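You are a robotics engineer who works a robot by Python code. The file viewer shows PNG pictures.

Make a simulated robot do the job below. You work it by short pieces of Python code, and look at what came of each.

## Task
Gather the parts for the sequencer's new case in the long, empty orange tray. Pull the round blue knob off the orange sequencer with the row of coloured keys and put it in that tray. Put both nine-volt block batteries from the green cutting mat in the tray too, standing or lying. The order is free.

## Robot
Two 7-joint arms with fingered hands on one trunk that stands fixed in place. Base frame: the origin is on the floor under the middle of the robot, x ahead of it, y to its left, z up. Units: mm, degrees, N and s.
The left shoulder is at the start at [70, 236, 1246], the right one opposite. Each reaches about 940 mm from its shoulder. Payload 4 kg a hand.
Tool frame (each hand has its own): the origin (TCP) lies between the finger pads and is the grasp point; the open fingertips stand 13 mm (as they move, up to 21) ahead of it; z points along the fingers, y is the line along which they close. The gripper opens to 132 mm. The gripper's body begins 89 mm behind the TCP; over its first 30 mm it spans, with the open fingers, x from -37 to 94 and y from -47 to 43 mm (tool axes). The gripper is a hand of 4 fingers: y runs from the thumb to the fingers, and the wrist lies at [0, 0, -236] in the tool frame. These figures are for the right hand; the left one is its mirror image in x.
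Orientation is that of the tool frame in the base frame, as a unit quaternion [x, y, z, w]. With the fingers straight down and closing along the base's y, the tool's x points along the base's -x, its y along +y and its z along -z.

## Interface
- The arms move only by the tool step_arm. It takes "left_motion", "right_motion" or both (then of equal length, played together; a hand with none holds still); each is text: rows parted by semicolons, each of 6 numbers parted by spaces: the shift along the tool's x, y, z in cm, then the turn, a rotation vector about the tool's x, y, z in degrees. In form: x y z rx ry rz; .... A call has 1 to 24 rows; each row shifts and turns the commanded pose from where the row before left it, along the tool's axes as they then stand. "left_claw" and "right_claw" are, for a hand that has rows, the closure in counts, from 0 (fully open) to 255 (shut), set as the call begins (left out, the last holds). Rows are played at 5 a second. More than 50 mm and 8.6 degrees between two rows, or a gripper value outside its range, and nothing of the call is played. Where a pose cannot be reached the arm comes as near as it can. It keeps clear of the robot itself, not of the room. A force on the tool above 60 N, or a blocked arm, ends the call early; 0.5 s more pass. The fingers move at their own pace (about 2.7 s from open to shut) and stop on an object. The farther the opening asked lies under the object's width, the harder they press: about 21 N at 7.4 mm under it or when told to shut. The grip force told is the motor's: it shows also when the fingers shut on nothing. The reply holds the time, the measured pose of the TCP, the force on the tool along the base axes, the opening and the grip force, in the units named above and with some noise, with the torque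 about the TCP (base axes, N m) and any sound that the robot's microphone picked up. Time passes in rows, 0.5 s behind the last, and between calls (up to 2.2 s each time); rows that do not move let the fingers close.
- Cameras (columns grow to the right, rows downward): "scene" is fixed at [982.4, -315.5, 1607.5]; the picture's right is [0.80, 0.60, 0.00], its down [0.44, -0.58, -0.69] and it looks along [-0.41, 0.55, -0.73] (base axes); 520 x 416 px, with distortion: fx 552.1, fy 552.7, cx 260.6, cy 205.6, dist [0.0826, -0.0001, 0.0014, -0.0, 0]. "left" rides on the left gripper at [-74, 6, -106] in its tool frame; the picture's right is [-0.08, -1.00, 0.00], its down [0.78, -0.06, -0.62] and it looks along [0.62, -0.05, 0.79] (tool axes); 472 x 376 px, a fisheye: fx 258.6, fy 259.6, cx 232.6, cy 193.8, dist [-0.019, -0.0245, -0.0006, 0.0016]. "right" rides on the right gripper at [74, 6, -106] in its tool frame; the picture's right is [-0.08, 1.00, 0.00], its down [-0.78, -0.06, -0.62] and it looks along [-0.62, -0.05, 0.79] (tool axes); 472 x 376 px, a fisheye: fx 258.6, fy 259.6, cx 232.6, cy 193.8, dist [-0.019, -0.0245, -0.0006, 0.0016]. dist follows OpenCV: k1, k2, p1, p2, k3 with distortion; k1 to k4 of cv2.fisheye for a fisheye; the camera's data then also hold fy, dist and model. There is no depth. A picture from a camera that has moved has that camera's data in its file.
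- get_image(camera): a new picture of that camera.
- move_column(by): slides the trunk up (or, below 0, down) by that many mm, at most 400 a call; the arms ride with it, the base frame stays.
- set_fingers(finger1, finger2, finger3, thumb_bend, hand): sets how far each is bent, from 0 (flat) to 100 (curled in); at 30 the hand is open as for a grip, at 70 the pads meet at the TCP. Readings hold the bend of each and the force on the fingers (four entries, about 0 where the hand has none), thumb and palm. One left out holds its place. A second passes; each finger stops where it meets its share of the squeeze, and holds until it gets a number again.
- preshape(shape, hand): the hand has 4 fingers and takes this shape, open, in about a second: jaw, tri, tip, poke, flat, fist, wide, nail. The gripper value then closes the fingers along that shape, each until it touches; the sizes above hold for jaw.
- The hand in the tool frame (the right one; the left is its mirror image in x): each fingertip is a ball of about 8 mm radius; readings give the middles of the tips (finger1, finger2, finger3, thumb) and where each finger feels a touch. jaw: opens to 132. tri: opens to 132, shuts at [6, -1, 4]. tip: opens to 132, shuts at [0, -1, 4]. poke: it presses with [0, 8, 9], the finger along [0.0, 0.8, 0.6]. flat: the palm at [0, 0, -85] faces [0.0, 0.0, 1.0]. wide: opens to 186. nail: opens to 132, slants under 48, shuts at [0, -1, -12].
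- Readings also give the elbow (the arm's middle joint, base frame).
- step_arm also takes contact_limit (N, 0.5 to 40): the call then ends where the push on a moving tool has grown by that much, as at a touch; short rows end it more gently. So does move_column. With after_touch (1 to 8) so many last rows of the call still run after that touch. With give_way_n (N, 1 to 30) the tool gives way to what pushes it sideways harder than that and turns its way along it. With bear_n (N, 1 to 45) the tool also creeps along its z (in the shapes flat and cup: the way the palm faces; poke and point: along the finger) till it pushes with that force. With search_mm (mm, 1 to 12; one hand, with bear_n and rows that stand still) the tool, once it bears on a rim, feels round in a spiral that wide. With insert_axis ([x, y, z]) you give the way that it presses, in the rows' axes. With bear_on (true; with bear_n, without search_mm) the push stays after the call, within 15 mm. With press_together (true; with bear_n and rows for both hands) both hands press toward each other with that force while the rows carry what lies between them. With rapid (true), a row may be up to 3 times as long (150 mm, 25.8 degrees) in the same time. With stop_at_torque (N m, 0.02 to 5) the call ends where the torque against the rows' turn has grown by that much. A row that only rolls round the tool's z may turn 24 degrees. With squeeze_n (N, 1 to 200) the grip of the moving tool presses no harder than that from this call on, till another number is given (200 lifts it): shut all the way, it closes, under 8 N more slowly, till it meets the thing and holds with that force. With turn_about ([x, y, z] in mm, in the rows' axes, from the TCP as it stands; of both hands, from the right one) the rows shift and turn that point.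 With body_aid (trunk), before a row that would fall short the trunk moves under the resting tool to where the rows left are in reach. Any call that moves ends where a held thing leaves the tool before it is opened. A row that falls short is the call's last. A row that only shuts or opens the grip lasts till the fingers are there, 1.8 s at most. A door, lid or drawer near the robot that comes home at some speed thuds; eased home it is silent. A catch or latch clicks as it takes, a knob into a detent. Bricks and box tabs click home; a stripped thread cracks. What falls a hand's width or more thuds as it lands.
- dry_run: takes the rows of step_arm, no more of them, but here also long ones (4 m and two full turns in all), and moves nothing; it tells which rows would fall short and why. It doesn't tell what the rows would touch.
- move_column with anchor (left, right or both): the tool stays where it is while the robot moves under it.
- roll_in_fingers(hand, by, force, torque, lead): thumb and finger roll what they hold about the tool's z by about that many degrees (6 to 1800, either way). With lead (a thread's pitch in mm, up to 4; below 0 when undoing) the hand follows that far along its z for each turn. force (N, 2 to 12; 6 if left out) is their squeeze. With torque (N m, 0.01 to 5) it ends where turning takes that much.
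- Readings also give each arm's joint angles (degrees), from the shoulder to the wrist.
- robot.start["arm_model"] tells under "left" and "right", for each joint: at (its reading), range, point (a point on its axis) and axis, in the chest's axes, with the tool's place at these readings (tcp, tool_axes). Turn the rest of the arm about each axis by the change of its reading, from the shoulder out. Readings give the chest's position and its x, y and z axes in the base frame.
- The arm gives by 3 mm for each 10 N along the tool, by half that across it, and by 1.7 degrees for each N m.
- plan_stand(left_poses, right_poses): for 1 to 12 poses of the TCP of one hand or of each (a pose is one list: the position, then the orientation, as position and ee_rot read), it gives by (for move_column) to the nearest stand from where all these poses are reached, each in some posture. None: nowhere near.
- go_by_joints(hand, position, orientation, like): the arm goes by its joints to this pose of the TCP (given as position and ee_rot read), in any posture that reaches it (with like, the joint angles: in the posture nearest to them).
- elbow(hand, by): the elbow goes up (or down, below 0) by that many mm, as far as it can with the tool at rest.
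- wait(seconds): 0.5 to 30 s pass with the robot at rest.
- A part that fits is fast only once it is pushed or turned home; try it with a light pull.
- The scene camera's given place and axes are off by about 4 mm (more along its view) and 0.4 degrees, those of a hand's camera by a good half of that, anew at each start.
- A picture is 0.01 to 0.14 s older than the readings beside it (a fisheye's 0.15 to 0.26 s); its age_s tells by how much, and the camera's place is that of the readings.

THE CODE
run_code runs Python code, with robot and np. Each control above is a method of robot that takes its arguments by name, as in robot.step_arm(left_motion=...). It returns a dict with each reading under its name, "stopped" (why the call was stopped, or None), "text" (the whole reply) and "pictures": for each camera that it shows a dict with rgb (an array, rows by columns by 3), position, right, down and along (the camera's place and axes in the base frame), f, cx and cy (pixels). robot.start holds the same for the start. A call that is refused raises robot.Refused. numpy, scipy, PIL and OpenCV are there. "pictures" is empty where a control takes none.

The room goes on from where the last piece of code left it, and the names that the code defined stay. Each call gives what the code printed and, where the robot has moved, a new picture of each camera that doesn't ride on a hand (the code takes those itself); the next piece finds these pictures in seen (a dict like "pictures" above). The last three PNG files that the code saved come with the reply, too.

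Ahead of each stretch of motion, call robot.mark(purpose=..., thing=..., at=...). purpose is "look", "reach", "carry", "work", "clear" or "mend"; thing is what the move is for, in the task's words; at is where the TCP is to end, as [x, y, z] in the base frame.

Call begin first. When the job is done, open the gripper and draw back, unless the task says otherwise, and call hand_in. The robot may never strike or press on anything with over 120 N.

Request:
begin()

```text
The code runs in /workdir/runs/start0.
t: 0.0
left_position: [572.9, 352.1, 1123.4]
left_ee_rot: [0.0, 1.0, 0.0, -0.001]
left_wrist_force: [0.1, -0.6, 0.8]
left_wrist_torque: [-0.01, -0.03, -0.02]
left_finger_gap: 131.7
left_gripper_force: 0.1
left_shape: jaw
left_bend: [30.0, 30.0, 30.0, 30.0]
left_finger forces: [0.1, 0.0, 0.0, 0.0, 0.0, 0.0]
left_fingertips: [[-23.3, 74.2, 5.0], [0.6, 73.9, 4.4], [23.5, 72.9, 4.4], [0.1, -75.6, 4.3]]
left_joint angles: [135.1, 38.4, -132.4, 83.4, -83.8, 34.5, -146.1]
left_elbow: [286.7, 431.9, 1435.6]
right_position: [584.2, -149.6, 1108.7]
right_ee_rot: [0.0, 1.0, 0.0, 0.0]
right_wrist_force: [0.2, 0.2, 0.5]
right_wrist_torque: [0.02, 0.0, -0.02]
right_finger_gap: 132.1
right_gripper_force: 0.1
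right_shape: jaw
right_bend: [30.0, 30.0, 30.0, 30.0]
right_finger forces: [0.0, 0.0, 0.0, 0.1, 0.1, 0.0]
right_fingertips: [[22.5, 73.9, 4.6], [-0.3, 73.9, 5.2], [-22.1, 74.0, 5.4], [0.1, -75.6, 4.2]]
right_joint angles: [123.9, 21.3, -114.5, 82.6, -83.7, 32.3, 56.2]
right_elbow: [356.4, -335.9, 1422.1]
trunk travel left (down, up): [-725.0, 215.0]
chest position: [5.2, 1.6, 1245.2]
chest axes: [[1.0, 0.0004, -0.004], [-0.0004, 1.0, -0.0007], [0.004, 0.0007, 1.0]]
at 0 s; pictures: scene
```

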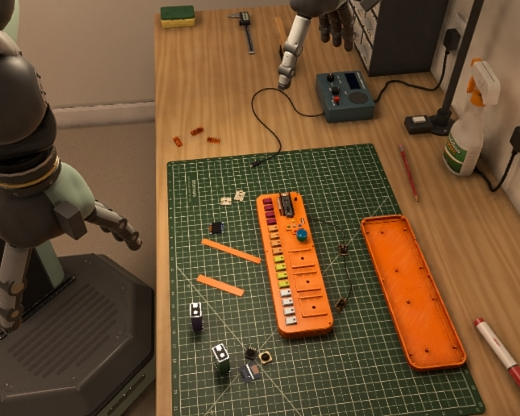

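```python
import numpy as np, cv2
from PIL import Image
print(robot.start.keys())
print(robot.start['arm_model'])
P={}
for c in ['scene','left','right']:
    r=robot.get_image(camera=c)
    p=r['pictures'][c]; P[c]=p
    print(c,{k:v for k,v in p.items() if k!='rgb'})
    Image.fromarray(p['rgb']).resize((p['rgb'].shape[1]*3,p['rgb'].shape[0]*3),Image.BICUBIC).save(f'{c}0.png')
```

```text
dict_keys(['stopped', 'text', 't', 'left_position', 'left_ee_rot', 'left_wrist_force', 'left_wrist_torque', 'left_finger_gap', 'left_gripper_force', 'left_shape', 'left_bend', 'left_finger forces', 'left_fingertips', 'left_joint angles', 'left_elbow', 'right_position', 'right_ee_rot', 'right_wrist_force', 'right_wrist_torque', 'right_finger_gap', 'right_gripper_force', 'right_shape', 'right_bend', 'right_finger forces', 'right_fingertips', 'right_joint angles', 'right_elbow', 'trunk travel left (down, up)', 'chest position', 'chest axes', 'pictures', 'arm_model'])
{'left': {'at': [135.08, 38.45, -132.39, 83.43, -83.79, 34.52, -146.09], 'range': [[-66.0, 170.0], [-23.0, 147.0], [-147.0, 147.0], [2.0, 144.0], [-84.0, 84.0], [-115.0, 115.0], [-172.0, 172.0]], 'point': [[65.0, 161.4, 0.7], [65.0, 234.6, 0.7], [122.4, 299.4, 58.8], [281.5, 432.3, 189.6], [536.8, 312.7, 184.2], [562.0, 349.7, 119.7], [562.4, 349.7, 64.7]], 'axis': [[0.0, -1.0, -0.0007], [-0.7109, -0.0005, 0.7033], [-0.5508, -0.6214, -0.5572], [0.2302, 0.5286, -0.8171], [-0.4554, -0.6835, -0.5705], [-0.8301, 0.5576, -0.0055], [-0.0072, -0.0008, 1.0]], 'slides': [False, False, False, False, False, False, False], 'tcp': [563.7, 349.9, -116.6], 'tool_axes': [[-1.0, -0.0002, -0.0072], [-0.0002, 1.0, 0.0008], [0.0072, 0.0008, -1.0]]}, 'right': {'at': [123.92, 21.31, -114.51, 82.59, -83.71, 32.27, 56.24], 'range': [[-66.0, 170.0],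 [-23.0, 147.0], [-147.0, 147.0], [2.0, 144.0], [-84.0, 84.0], [-115.0, 115.0], [-172.0, 172.0]], 'point': [[65.0, -163.1, 0.4], [65.0, -236.4, 0.4], [145.4, -274.3, 54.8], [348.7, -336.2, 177.0], [539.3, -128.5, 169.2], [574.5, -151.8, 103.0], [574.9, -151.8, 48.1]], 'axis': [[0.0, -1.0, -0.0007], [0.5614, 0.0006, -0.8276], [0.771, -0.3638, 0.5227], [-0.386, 0.3859, 0.8379], [0.6992, -0.4701, 0.5386], [0.5558, 0.8313, 0.004], [0.0069, 0.0002, -1.0]], 'slides': [False, False, False, False, False, False, False], 'tcp': [576.2, -151.8, -133.3], 'tool_axes': [[-1.0, 0.0002, -0.0069], [0.0002, 1.0, 0.0002], [0.0069, 0.0002, -1.0]]}}
scene {'position': array([ 982.4, -315.5, 1607.5]), 'right': array([0.7972, 0.6038, 0.    ]), 'down': array([ 0.4397, -0.5806, -0.6853]), 'along': array([-0.4138,  0.5463, -0.7283]), 'f': 552.1, 'cx': 260.6, 'cy': 205.6, 'fy': 552.7, 'dist': array([ 0.0826, -0.0001,  0.0014, -0.    ,  0.    ]), 'model': 'radial', 'age_s': 0.107}
left {'position': array([ 645. ,  356.6, 1228.3]), 'right': array([ 7.920e-02, -9.968e-01, -1.000e-04]), 'down': array([-0.7845, -0.0623,  0.617 ]), 'along': array([-0.6151, -0.0487, -0.787 ]), 'f': 258.6, 'cx': 232.6, 'cy': 193.8, 'fy': 259.6, 'dist': array([-0.019 , -0.0245, -0.0006,  0.0016]), 'model': 'fisheye', 'age_s': 0.175}
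right {'position': array([ 511.2, -143.9, 1213.2]), 'right': array([ 0.0788,  0.9969, -0.0018]), 'down': array([ 0.7861, -0.061 ,  0.615 ]), 'along': array([ 0.613 , -0.0499, -0.7885]), 'f': 258.6, 'cx': 232.6, 'cy': 193.8, 'fy': 259.6, 'dist': array([-0.019 , -0.0245, -0.0006,  0.0016]), 'model': 'fisheye', 'age_s': 0.228}
at 0 s; pictures: scene0.png, left0.png, right0.png
```

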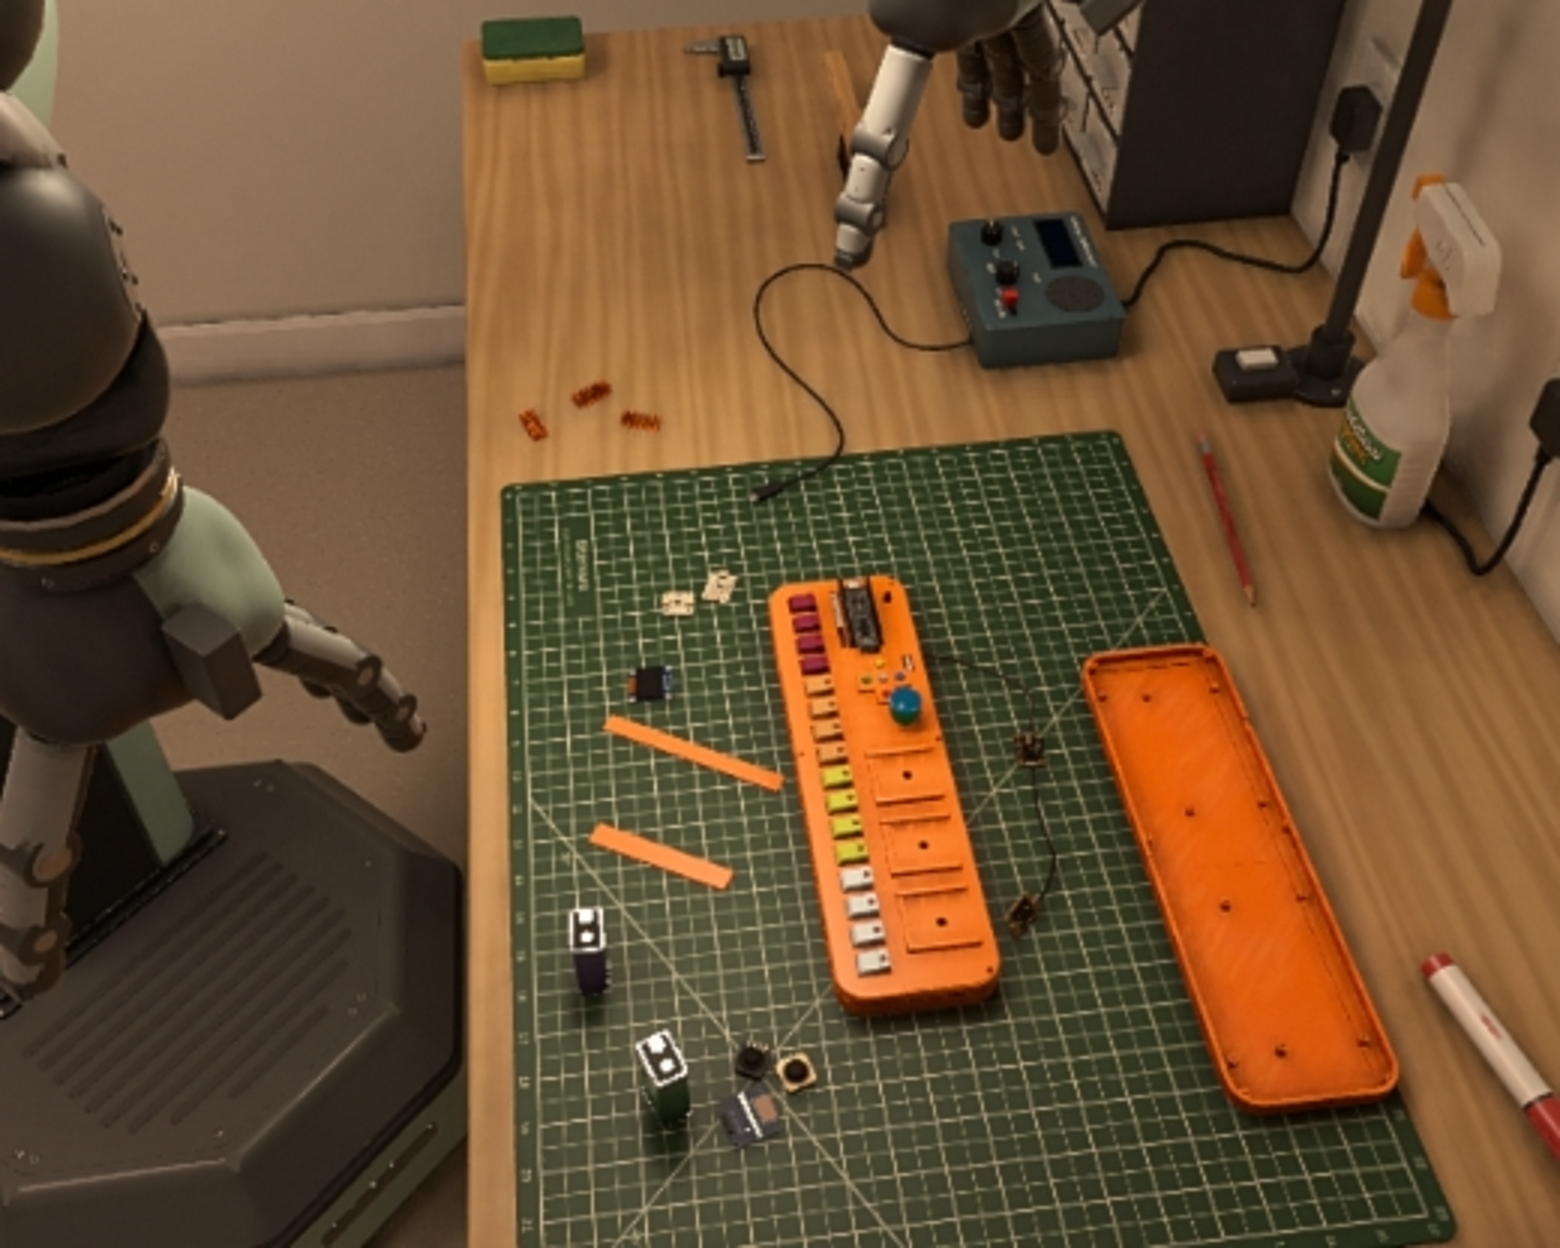

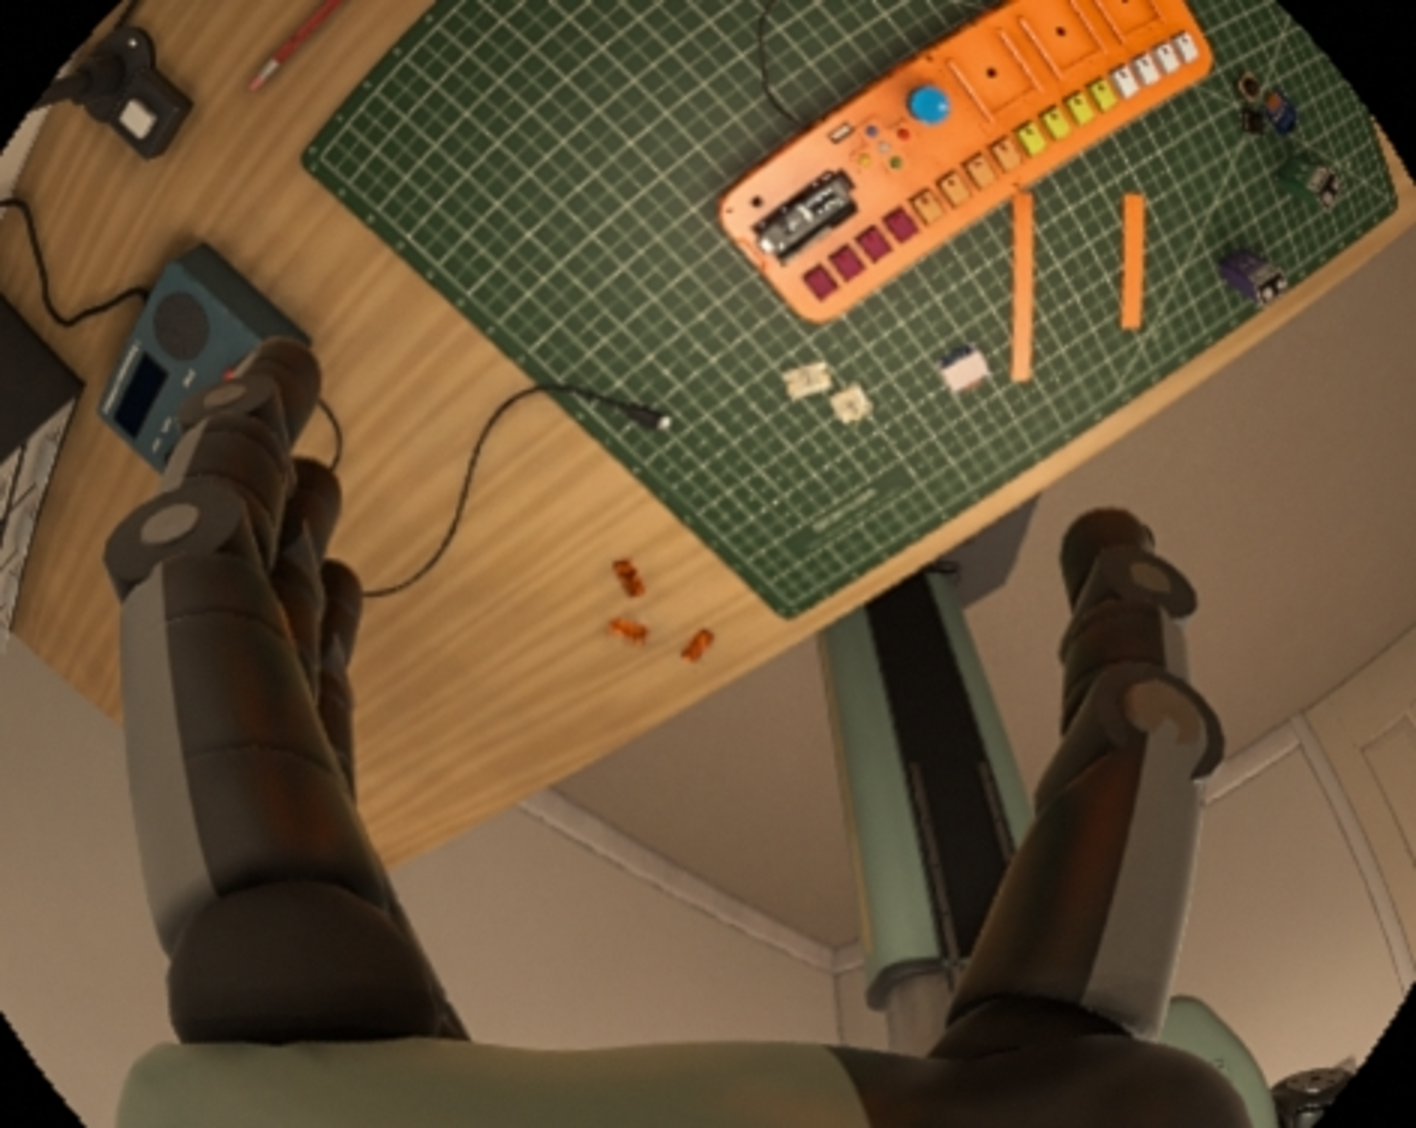

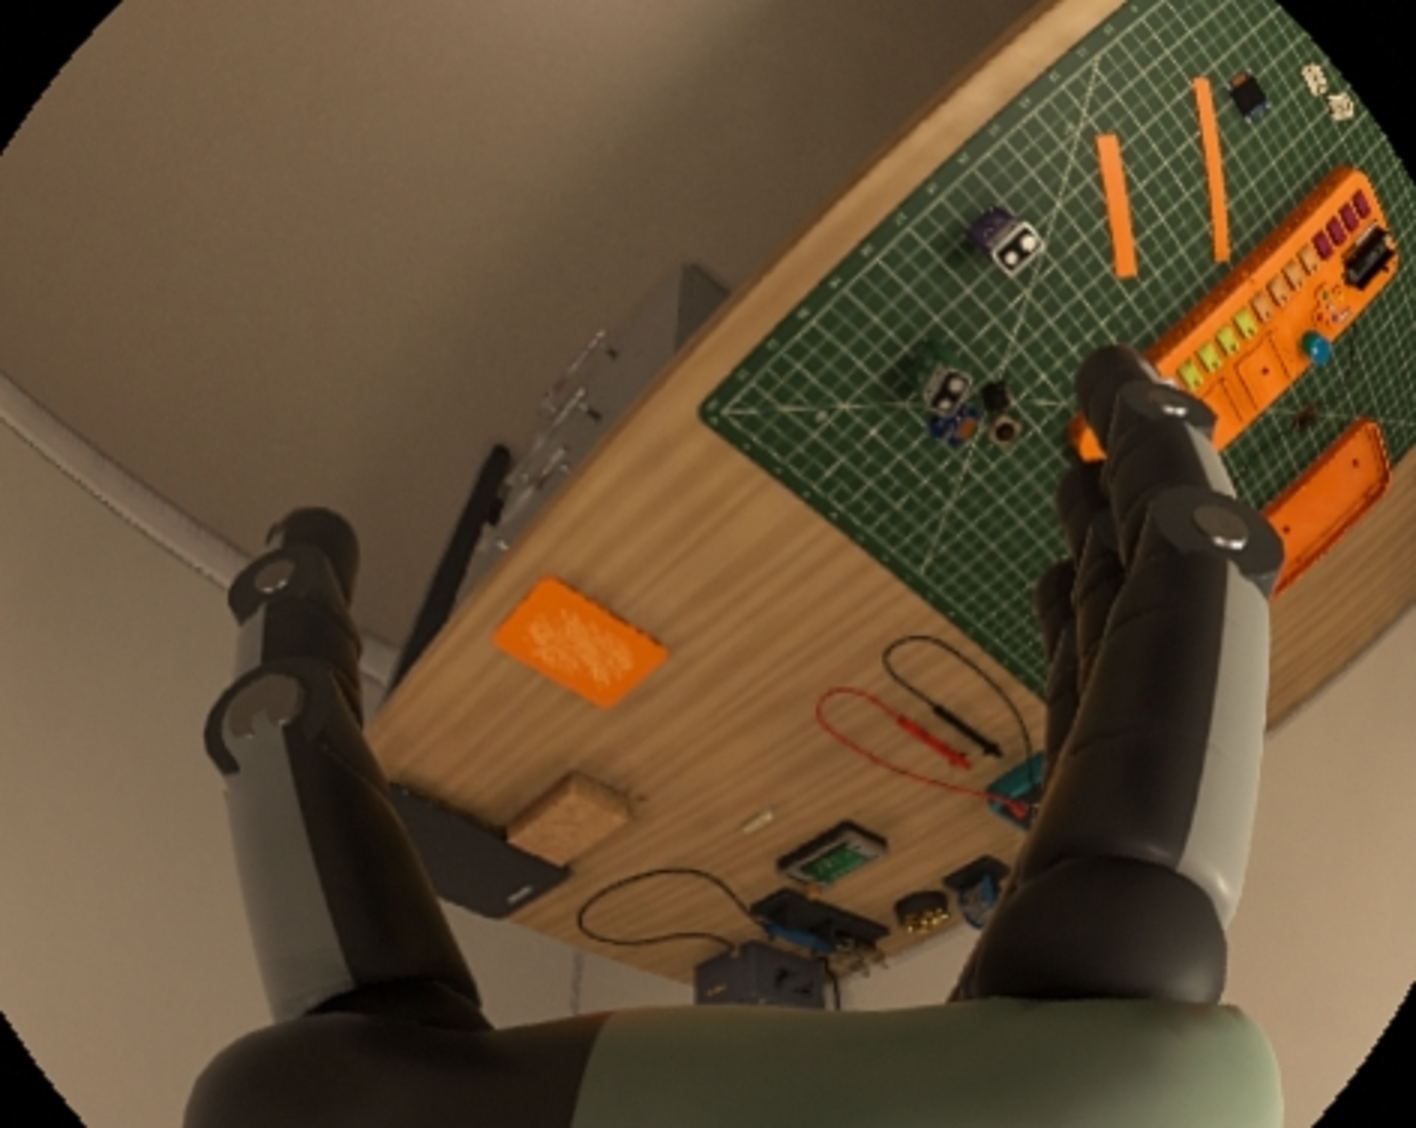

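```python
from scipy.spatial.transform import Rotation as Rot
from PIL import ImageDraw
def camR(p): return np.array([p['right'],p['down'],p['along']],float)
def Kof(p): return np.array([[p['f'],0,p['cx']],[0,p['fy'],p['cy']],[0,0,1.]])
def ray(p,uv):
    uv=np.array(uv,float).reshape(-1,1,2)
    if p['model']=='fisheye': n=cv2.fisheye.undistortPoints(uv,Kof(p),np.array(p['dist'],float))
    else: n=cv2.undistortPoints(uv,Kof(p),np.array(p['dist'],float))
    n=n.reshape(-1,2); d=np.c_[n,np.ones(len(n))]@camR(p)
    d/=np.linalg.norm(d,axis=1,keepdims=True)
    return d[0] if len(d)==1 else d
def proj(p,X):
    X=np.array(X,float).reshape(-1,3); c=(X-p['position'])@camR(p).T
    if p['model']=='fisheye':
        r=np.hypot(c[:,0],c[:,1]); th=np.arctan2(r,c[:,2]); k=p['dist']
        td=th*(1+k[0]*th**2+k[1]*th**4+k[2]*th**6+k[3]*th**8)
        s=td/np.maximum(r,1e-9)
        uv=np.c_[p['f']*c[:,0]*s+p['cx'],p['fy']*c[:,1]*s+p['cy']]
    else:
        uv=cv2.projectPoints(c,np.zeros(3),np.zeros(3),Kof(p),np.array(p['dist'],float))[0].reshape(-1,2)
    return uv[0] if len(uv)==1 else uv
def onz(p,uv,z):
    d=ray(p,uv); 
    if d.ndim==1: return p['position']+d*(z-p['position'][2])/d[2]
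    return p['position']+d*((z-p['position'][2])/d[:,2])[:,None]
def tri(*obs):
    A=np.zeros((3,3));b=np.zeros(3)
    for p,uv in obs:
        d=ray(p,uv);M=np.eye(3)-np.outer(d,d);A+=M;b+=M@p['position']
    X=np.linalg.solve(A,b)
    return X,[np.round(proj(p,X)-np.array(uv),1) for p,uv in obs]
def crop(p,box,s,name,marks=None,grid=10):
    x0,y0,x1,y1=box
    im=Image.fromarray(p['rgb']).crop(box).resize(((x1-x0)*s,(y1-y0)*s),Image.BICUBIC)
    d=ImageDraw.Draw(im)
    if grid:
        for x in range((x0//grid+1)*grid,x1,grid):
            X=(x-x0+.5)*s; d.line([(X,0),(X,8)],fill='yellow'); d.text((X+2,8),str(x),fill='yellow')
        for y in range((y0//grid+1)*grid,y1,grid):
            Y=(y-y0+.5)*s; d.line([(0,Y),(8,Y)],fill='yellow'); d.text((10,Y-4),str(y),fill='yellow')
    if marks is not None:
        for u,v in np.array(marks).reshape(-1,2):
            X=(u-x0+.5)*s;Y=(v-y0+.5)*s; d.ellipse([X-2,Y-2,X+2,Y+2],fill='red')
    if name: im.save(name)
    return im
def s3(u,v): return ((u+.5)/3-.5,(v+.5)/3-.5)
S,L,R=P['scene'],P['left'],P['right']
print('mat corner',tri((S,s3(502,485)),(L,s3(788,621))))
print('mat corner',tri((S,s3(1120,430)),(L,s3(300,160))))
print('knob',tri((S,s3(906,701)),(L,s3(930,104)),(R,s3(1320,351))))
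print('hole',tri((S,s3(907,775)),(L,s3(992,72)),(R,s3(1265,371))))
print('bat1',tri((S,s3(587,928)),(L,s3(1272,288)),(R,s3(1017,249))))
print('bat2',tri((S,s3(661,1057)),(L,s3(1326,187)),(R,s3(948,391))))
print('strip',tri((S,s3(595,833)),(L,s3(1131,328)),(R,s3(1107,136))))
print('strip',tri((S,s3(728,880)),(L,s3(1135,195)),(R,s3(1127,276))))
print('strip',tri((S,s3(607,723)),(L,s3(1021,380)),(R,s3(1201,79))))
crop(S,(240,180,360,350),8,'a.png')
crop(S,(175,290,285,390),10,'b.png')
crop(R,(290,55,370,160),10,'c.png')
```

```text
mat corner (array([291.13439351, 264.74304308, 811.65580962]), [array([-0.4, -0.4]), array([-0. , -0.5])])
mat corner (array([606.18522919, 586.16452489, 804.70954981]), [array([-2.5,  0.2]), array([-1.6, -2.1])])
knob (array([645.46751627, 246.6705548 , 842.54454898]), [array([-2.1, -0.3]), array([-1.5, -0.7]), array([-0.3,  1.4])])
hole (array([671.2539331 , 211.34003758, 826.22997889]), [array([-2.1, -0.3]), array([-1.6, -0.5]), array([-0.3,  1.6])])
bat1 (array([602.13218624,   7.35748735, 849.62582075]), [array([-2.5, -0.1]), array([-1.1, -0.5]), array([0.6, 2.2])])
bat2 (array([682.60099316, -24.64648802, 846.73182184]), [array([-1.5,  0.4]), array([-1. ,  0.3]), array([0.4, 2.1])])
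strip (array([539.51428637,  78.32379643, 806.37232815]), [array([-2.4, -0.8]), array([-1.1, -0.7]), array([-0. ,  1.9])])
strip (array([623.97040254,  99.37289163, 806.19560828]), [array([-2.1, -0.3]), array([-1.2, -0.3]), array([0. , 1.8])])
strip (array([489.68767419, 146.12902162, 806.02878919]), [array([-2.1, -0.7]), array([-1. , -0.5]), array([-0. ,  1.6])])
at 0 s; pictures: a.png, b.png, c.png
```

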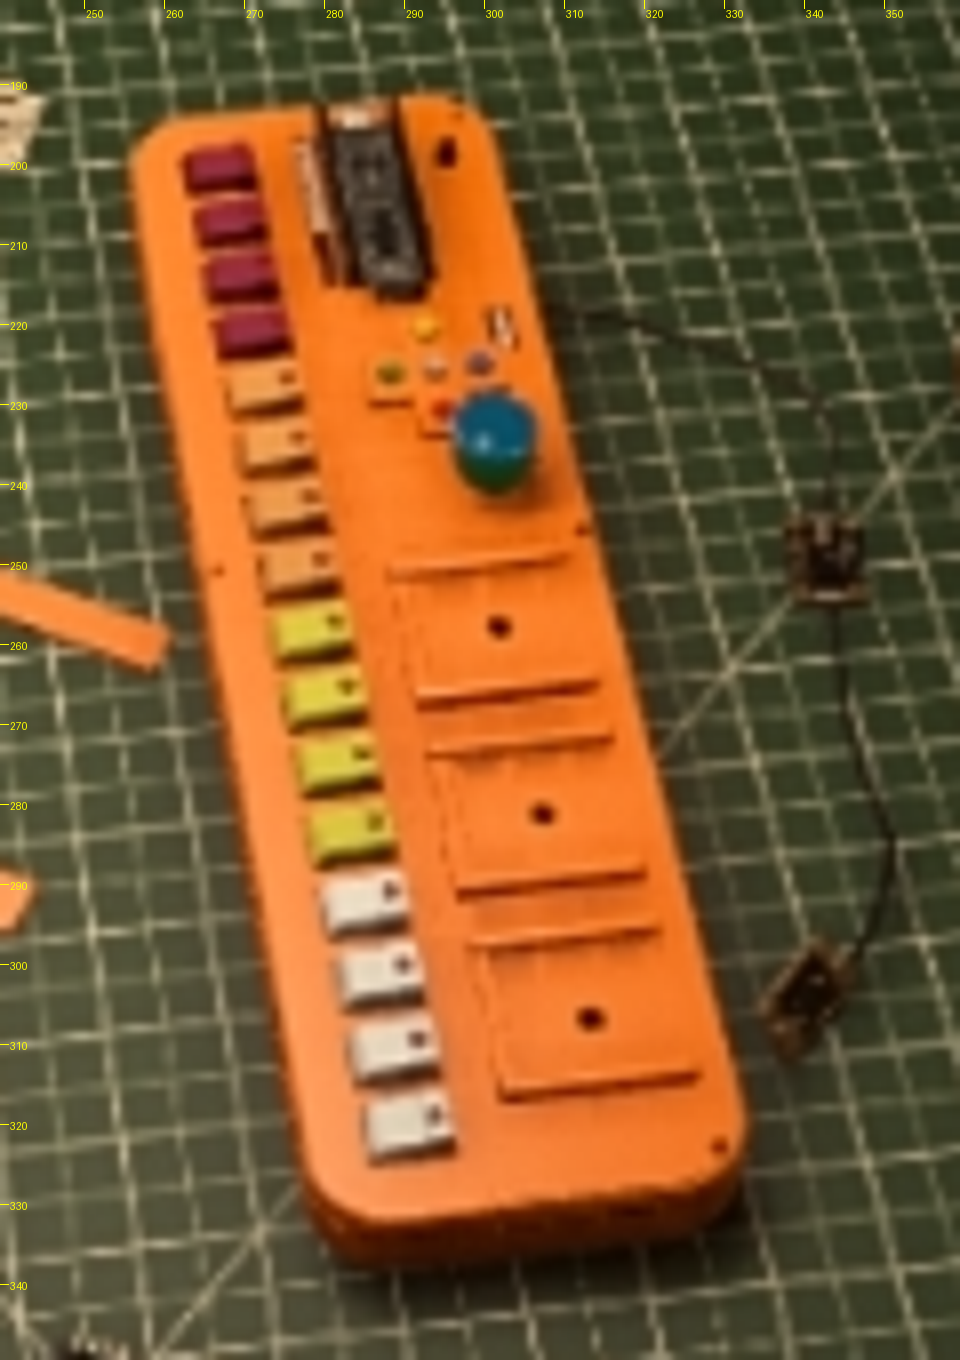

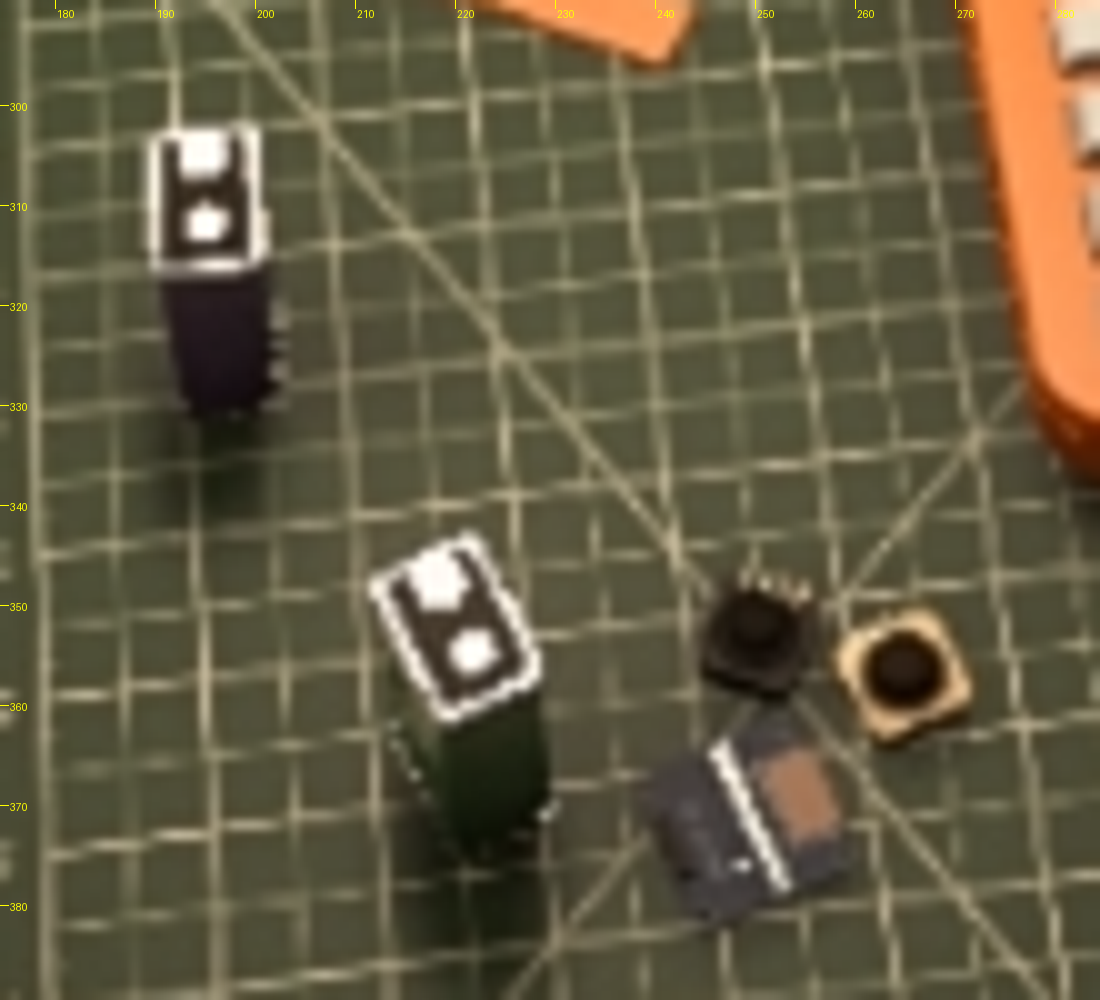

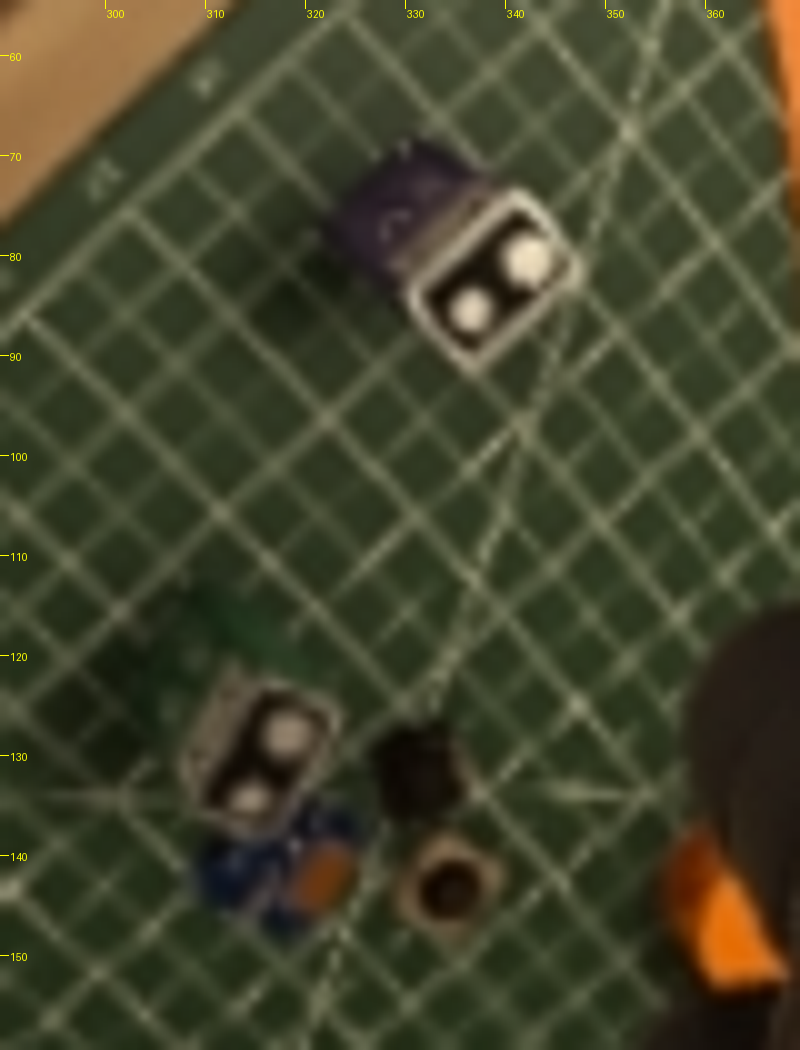

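```python
def avg(c,n=6):
    ps=[robot.get_image(camera=c)['pictures'][c] for i in range(n)]
    p=dict(ps[-1]); p['rgb']=np.round(np.mean([q['rgb'].astype(float) for q in ps],0)).astype(np.uint8)
    for k in ['position','right','down','along']: p[k]=np.mean([q[k] for q in ps],0)
    return p
S,L,R=avg('scene'),avg('left'),avg('right')
S0,L0,R0=S,L,R
crop(L,(230,0,420,130),8,'a.png')
crop(R,(345,10,472,210),7,'b.png')
crop(S,(345,200,480,385),7,'c.png')
```

```text
at 0 s; pictures: a.png, b.png, c.png
```

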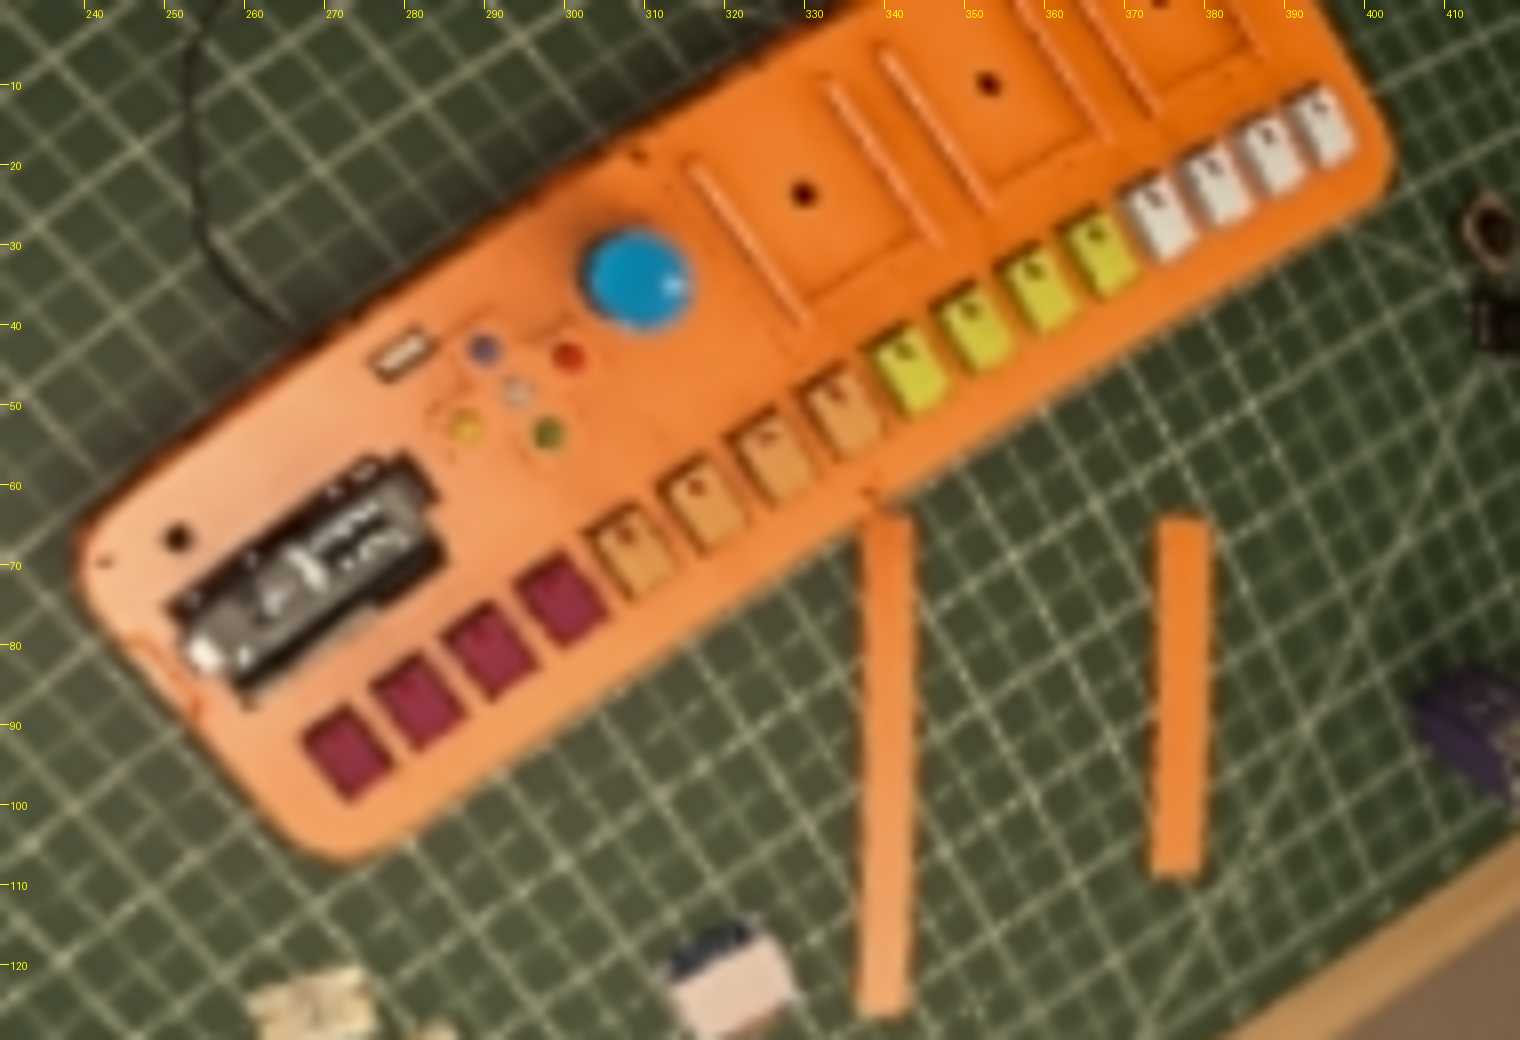

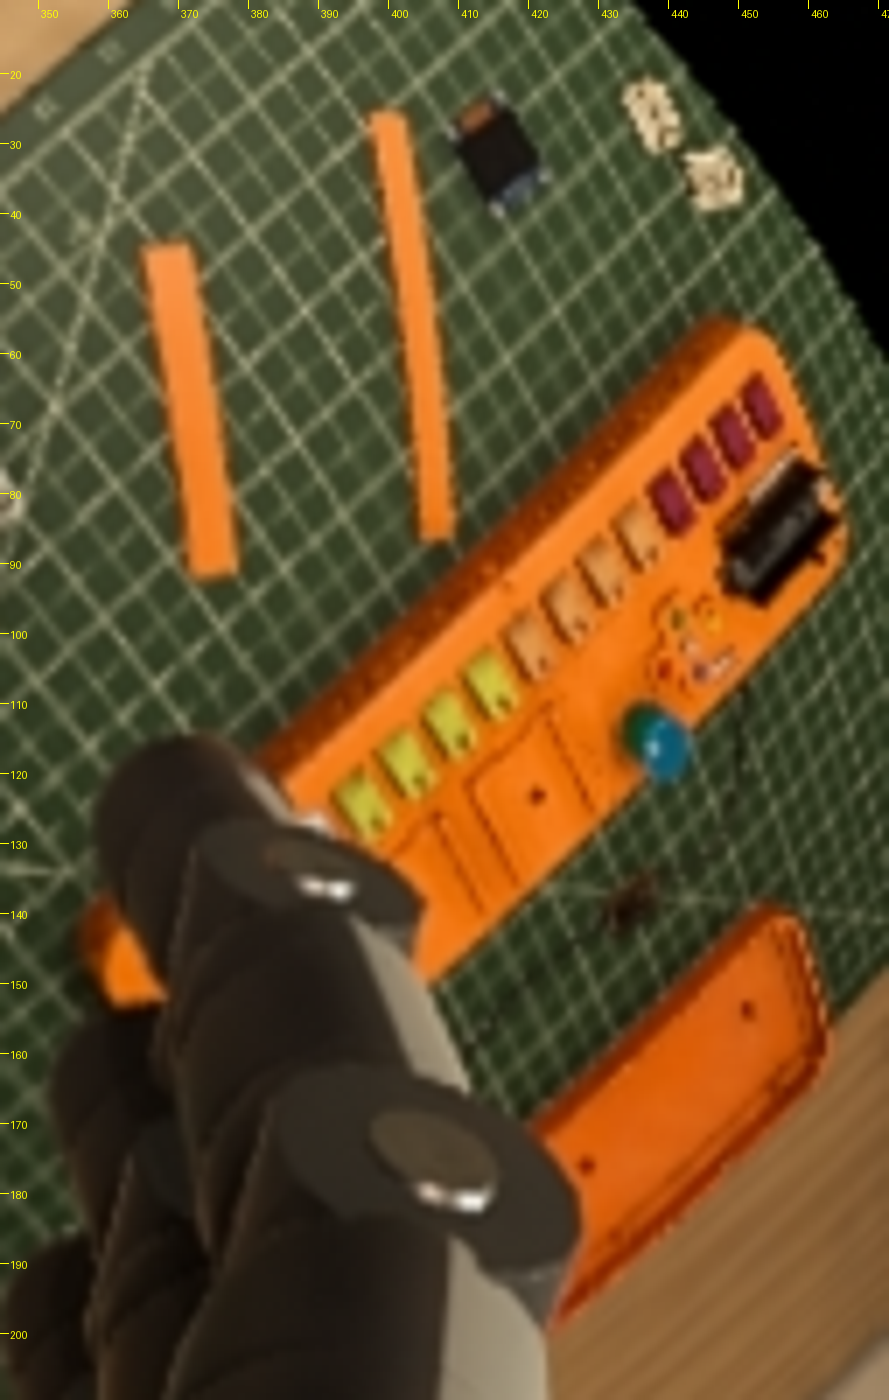

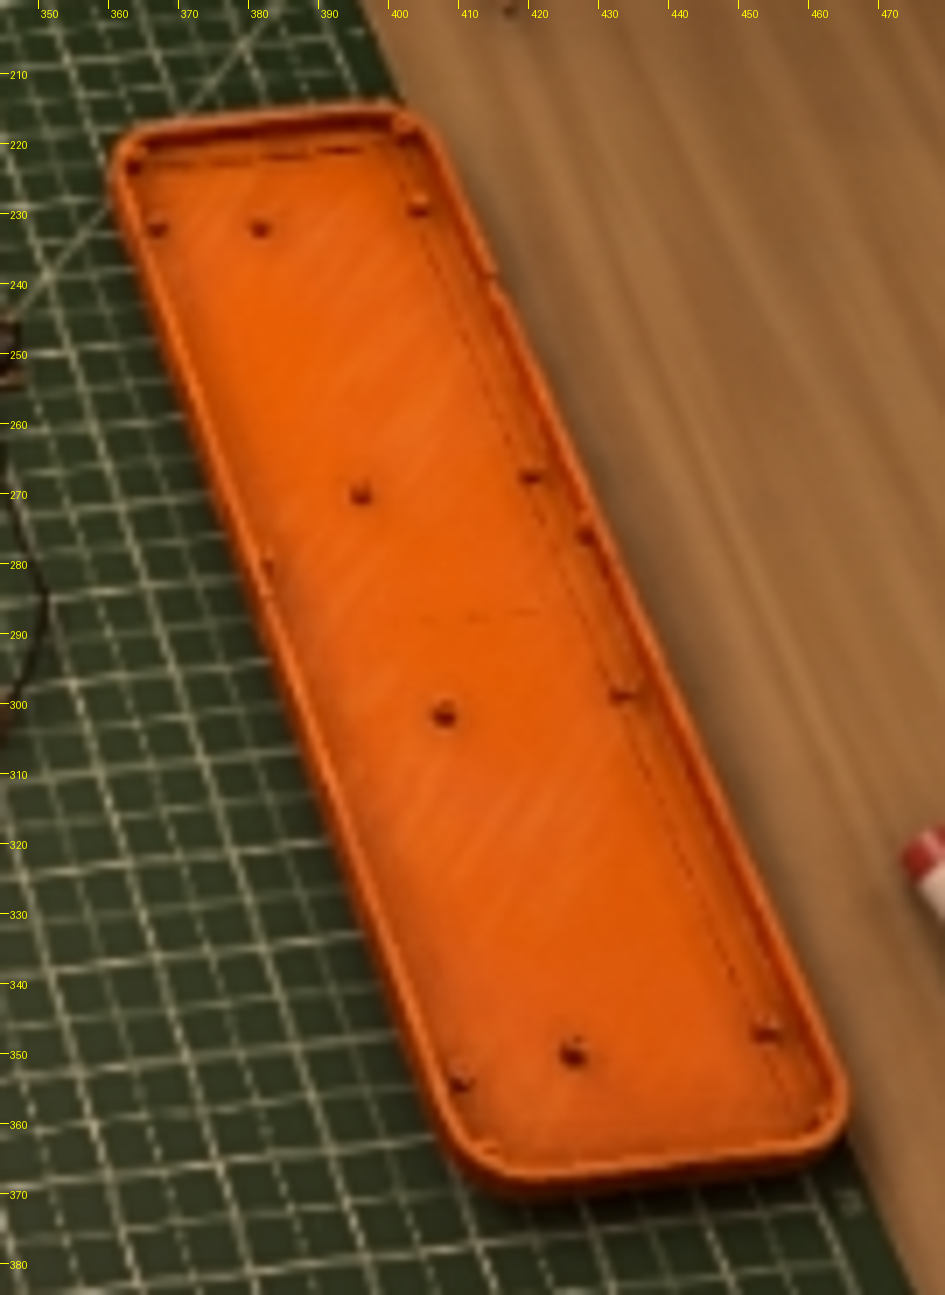

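```python
from scipy.optimize import least_squares
def cp(box,s): return lambda u,v:((u+.5)/s-.5+box[0],(v+.5)/s-.5+box[1])
sa=cp((240,180),8); sb=cp((175,290),10); rc=cp((290,55),10); la=cp((230,0),8); rb=cp((345,10),7); sc=cp((345,200),7)
F={
'mc1':dict(S=s3(504,487),L=s3(788,618)),
'mc2':dict(S=s3(1117,432),L=s3(303,160)),
's1a':dict(S=s3(595,833),L=la(1176,877),R=rb(166,246)),
's1b':dict(S=s3(728,880),L=la(1185,517),R=rb(214,575)),
's2a':dict(S=s3(607,723),L=la(883,1016),R=rb(386,112)),
's2b':dict(S=s3(781,783),L=la(888,515),R=rb(437,540)),
'h1':dict(S=sa(499,627),L=la(804,194),R=rb(537,795)),
'h2':dict(S=sa(542,814),L=la(988,84)),
'h3':dict(S=sa(590,1018),L=la(1160,0)),
'scr1':dict(S=sa(218,570),L=la(870,491),R=rb(508,585)),
'scr2':dict(S=sa(582,529),L=la(638,155)),
'green':dict(S=sa(390,373),L=la(548,433),R=rb(678,618)),
'red':dict(S=sa(444,410),L=la(568,356),R=rb(665,669)),
'blue':dict(S=sa(480,363),L=la(484,349),R=rb(700,671)),
'k1':dict(S=sa(218,165),L=la(347,753),R=rb(763,407)),
'k16':dict(S=sa(408,1127),L=la(1325,124)),
'knob':dict(S=sa(496,427),L=la(640,283),R=rb(665,749)),
'b1':dict(S=sb(205,198),R=rc(494,281),L=s3(1272,288)),
'b2':dict(S=sb(456,626),R=rc(264,758),L=s3(1326,187)),
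'btn':dict(S=sb(903,668),R=rc(450,888),L=la(1494,229)),
't1':dict(S=sc(261,229),R=rb(747,1010)),
't2':dict(S=sc(361,495),R=rb(586,1165)),
'w1':dict(S=s3(591,393),L=s3(629,631)),
'w2':dict(S=s3(532,425),L=s3(698,645)),
'w3':dict(S=s3(641,422),L=s3(628,578)),
}
matpts=['mc1','mc2','s1a','s1b','s2a','s2b']
def adj(p,x):
    q=dict(p); Rm=Rot.from_rotvec(np.radians(x[3:6])).as_matrix()
    q['position']=p['position']+x[:3]
    for k in ['right','down','along']: q[k]=Rm@p[k]
    return q
cams=dict(S=S0,L=L0,R=R0); names=list(F)
X0=np.array([tri(*[(cams[c],uv) for c,uv in F[n].items()])[0] for n in names])
def res(x):
    C={c:adj(cams[c],x[i*6:i*6+6]) for i,c in enumerate('SLR')}
    X=x[19:].reshape(-1,3); r=[]
    for n,Xi in zip(names,X):
        for c,uv in F[n].items(): r+=list((proj(C[c],Xi)-uv)/0.4)
        if n in matpts: r.append((Xi[2]-x[18]-(0 if n[0]=='m' else 1))/1.)
    r+=list(x[:3]/3)+list(x[3:6]/.3)
    for i in (6,12): r+=list(x[i:i+3]/1.6)+list(x[i+3:i+6]/.2)
    return np.array(r)
o=least_squares(res,np.r_[np.zeros(18),805,X0.ravel()],loss='soft_l1')
np.set_printoptions(precision=1,suppress=True,linewidth=150)
print(np.round(o.x[:18].reshape(3,6),2).tolist(),o.x[18],np.std(o.fun))
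for n,X in zip(names,o.x[19:].reshape(-1,3)): print(n,X)
dS,dL,dR=o.x[:18].reshape(3,6)
S,L,R=adj(S0,dS),adj(L0,dL),adj(R0,dR)
def ortho(p,z,xr,yr,s,name,g=50,marks=None):
    xs=np.arange(xr[1],xr[0],-1/s); ys=np.arange(yr[1],yr[0],-1/s)
    XX,YY=np.meshgrid(xs,ys,indexing='ij')
    uv=proj(p,np.c_[XX.ravel(),YY.ravel(),np.full(XX.size,z)]).astype(np.float32)
    im=Image.fromarray(cv2.remap(p['rgb'],uv[:,0].reshape(XX.shape),uv[:,1].reshape(XX.shape),cv2.INTER_CUBIC))
    d=ImageDraw.Draw(im)
    for x in range(int(xr[0]//g+1)*g,int(xr[1]),g):
        d.text((2,(xr[1]-x)*s-5),'x%d'%x,fill='cyan')
        for y in range(int(yr[0]//g+1)*g,int(yr[1]),g):
            a,b=(yr[1]-y)*s,(xr[1]-x)*s; d.line([a-4,b,a+4,b],fill='cyan'); d.line([a,b-4,a,b+4],fill='cyan')
    for y in range(int(yr[0]//g+1)*g,int(yr[1]),g): d.text(((yr[1]-y)*s-10,2),'y%d'%y,fill='cyan')
    if marks is not None:
        for m in marks:
            a,b=(yr[1]-m[1])*s,(xr[1]-m[0])*s; d.ellipse([a-3,b-3,a+3,b+3],fill='red')
    if name: im.save(name)
    return im
ortho(S,825,(400,1050),(-100,600),2,'a.png')
ortho(L,825,(450,800),(50,400),3,'b.png')
```

```text
[[-0.75, -0.32, -0.24, -0.08, 0.15, 0.25], [-0.33, 0.3, 0.01, 0.21, 0.13, -0.21], [0.56, -0.21, 0.06, -0.06, -0.1, 0.03]] 803.4111282389536 0.4550620487632778
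mc1 [282.4 265.8 803.2]
mc2 [601.5 584.4 803.2]
s1a [537.1  77.6 804.4]
s1b [622.2  98.9 804.6]
s2a [486.8 145.7 804.2]
s2b [603.7 172.8 804.8]
h1 [669.  210.8 825.5]
h2 [705.1 174.6 825.4]
h3 [741.2 137.6 826.1]
scr1 [609.2 186.2 824.1]
scr2 [668.6 245.  825.9]
green [607.7 255.6 827.8]
red [624.1 253.9 827.7]
blue [622.6 270.4 828. ]
k1 [535.5 285.7 827. ]
k16 [727.3  93.2 827.7]
knob [642.8 246.  842.4]
b1 [600.1   6.4 848.5]
b2 [680.8 -25.3 846.4]
btn [725.8  26.1 808.2]
t1 [747.2 365.5 807.3]
t2 [810.4 301.9 807.4]
w1 [262.7 381.  805.2]
w2 [249.7 329.3 801.6]
w3 [309.7 382.9 800.5]
at 0 s; pictures: a.png, b.png
```

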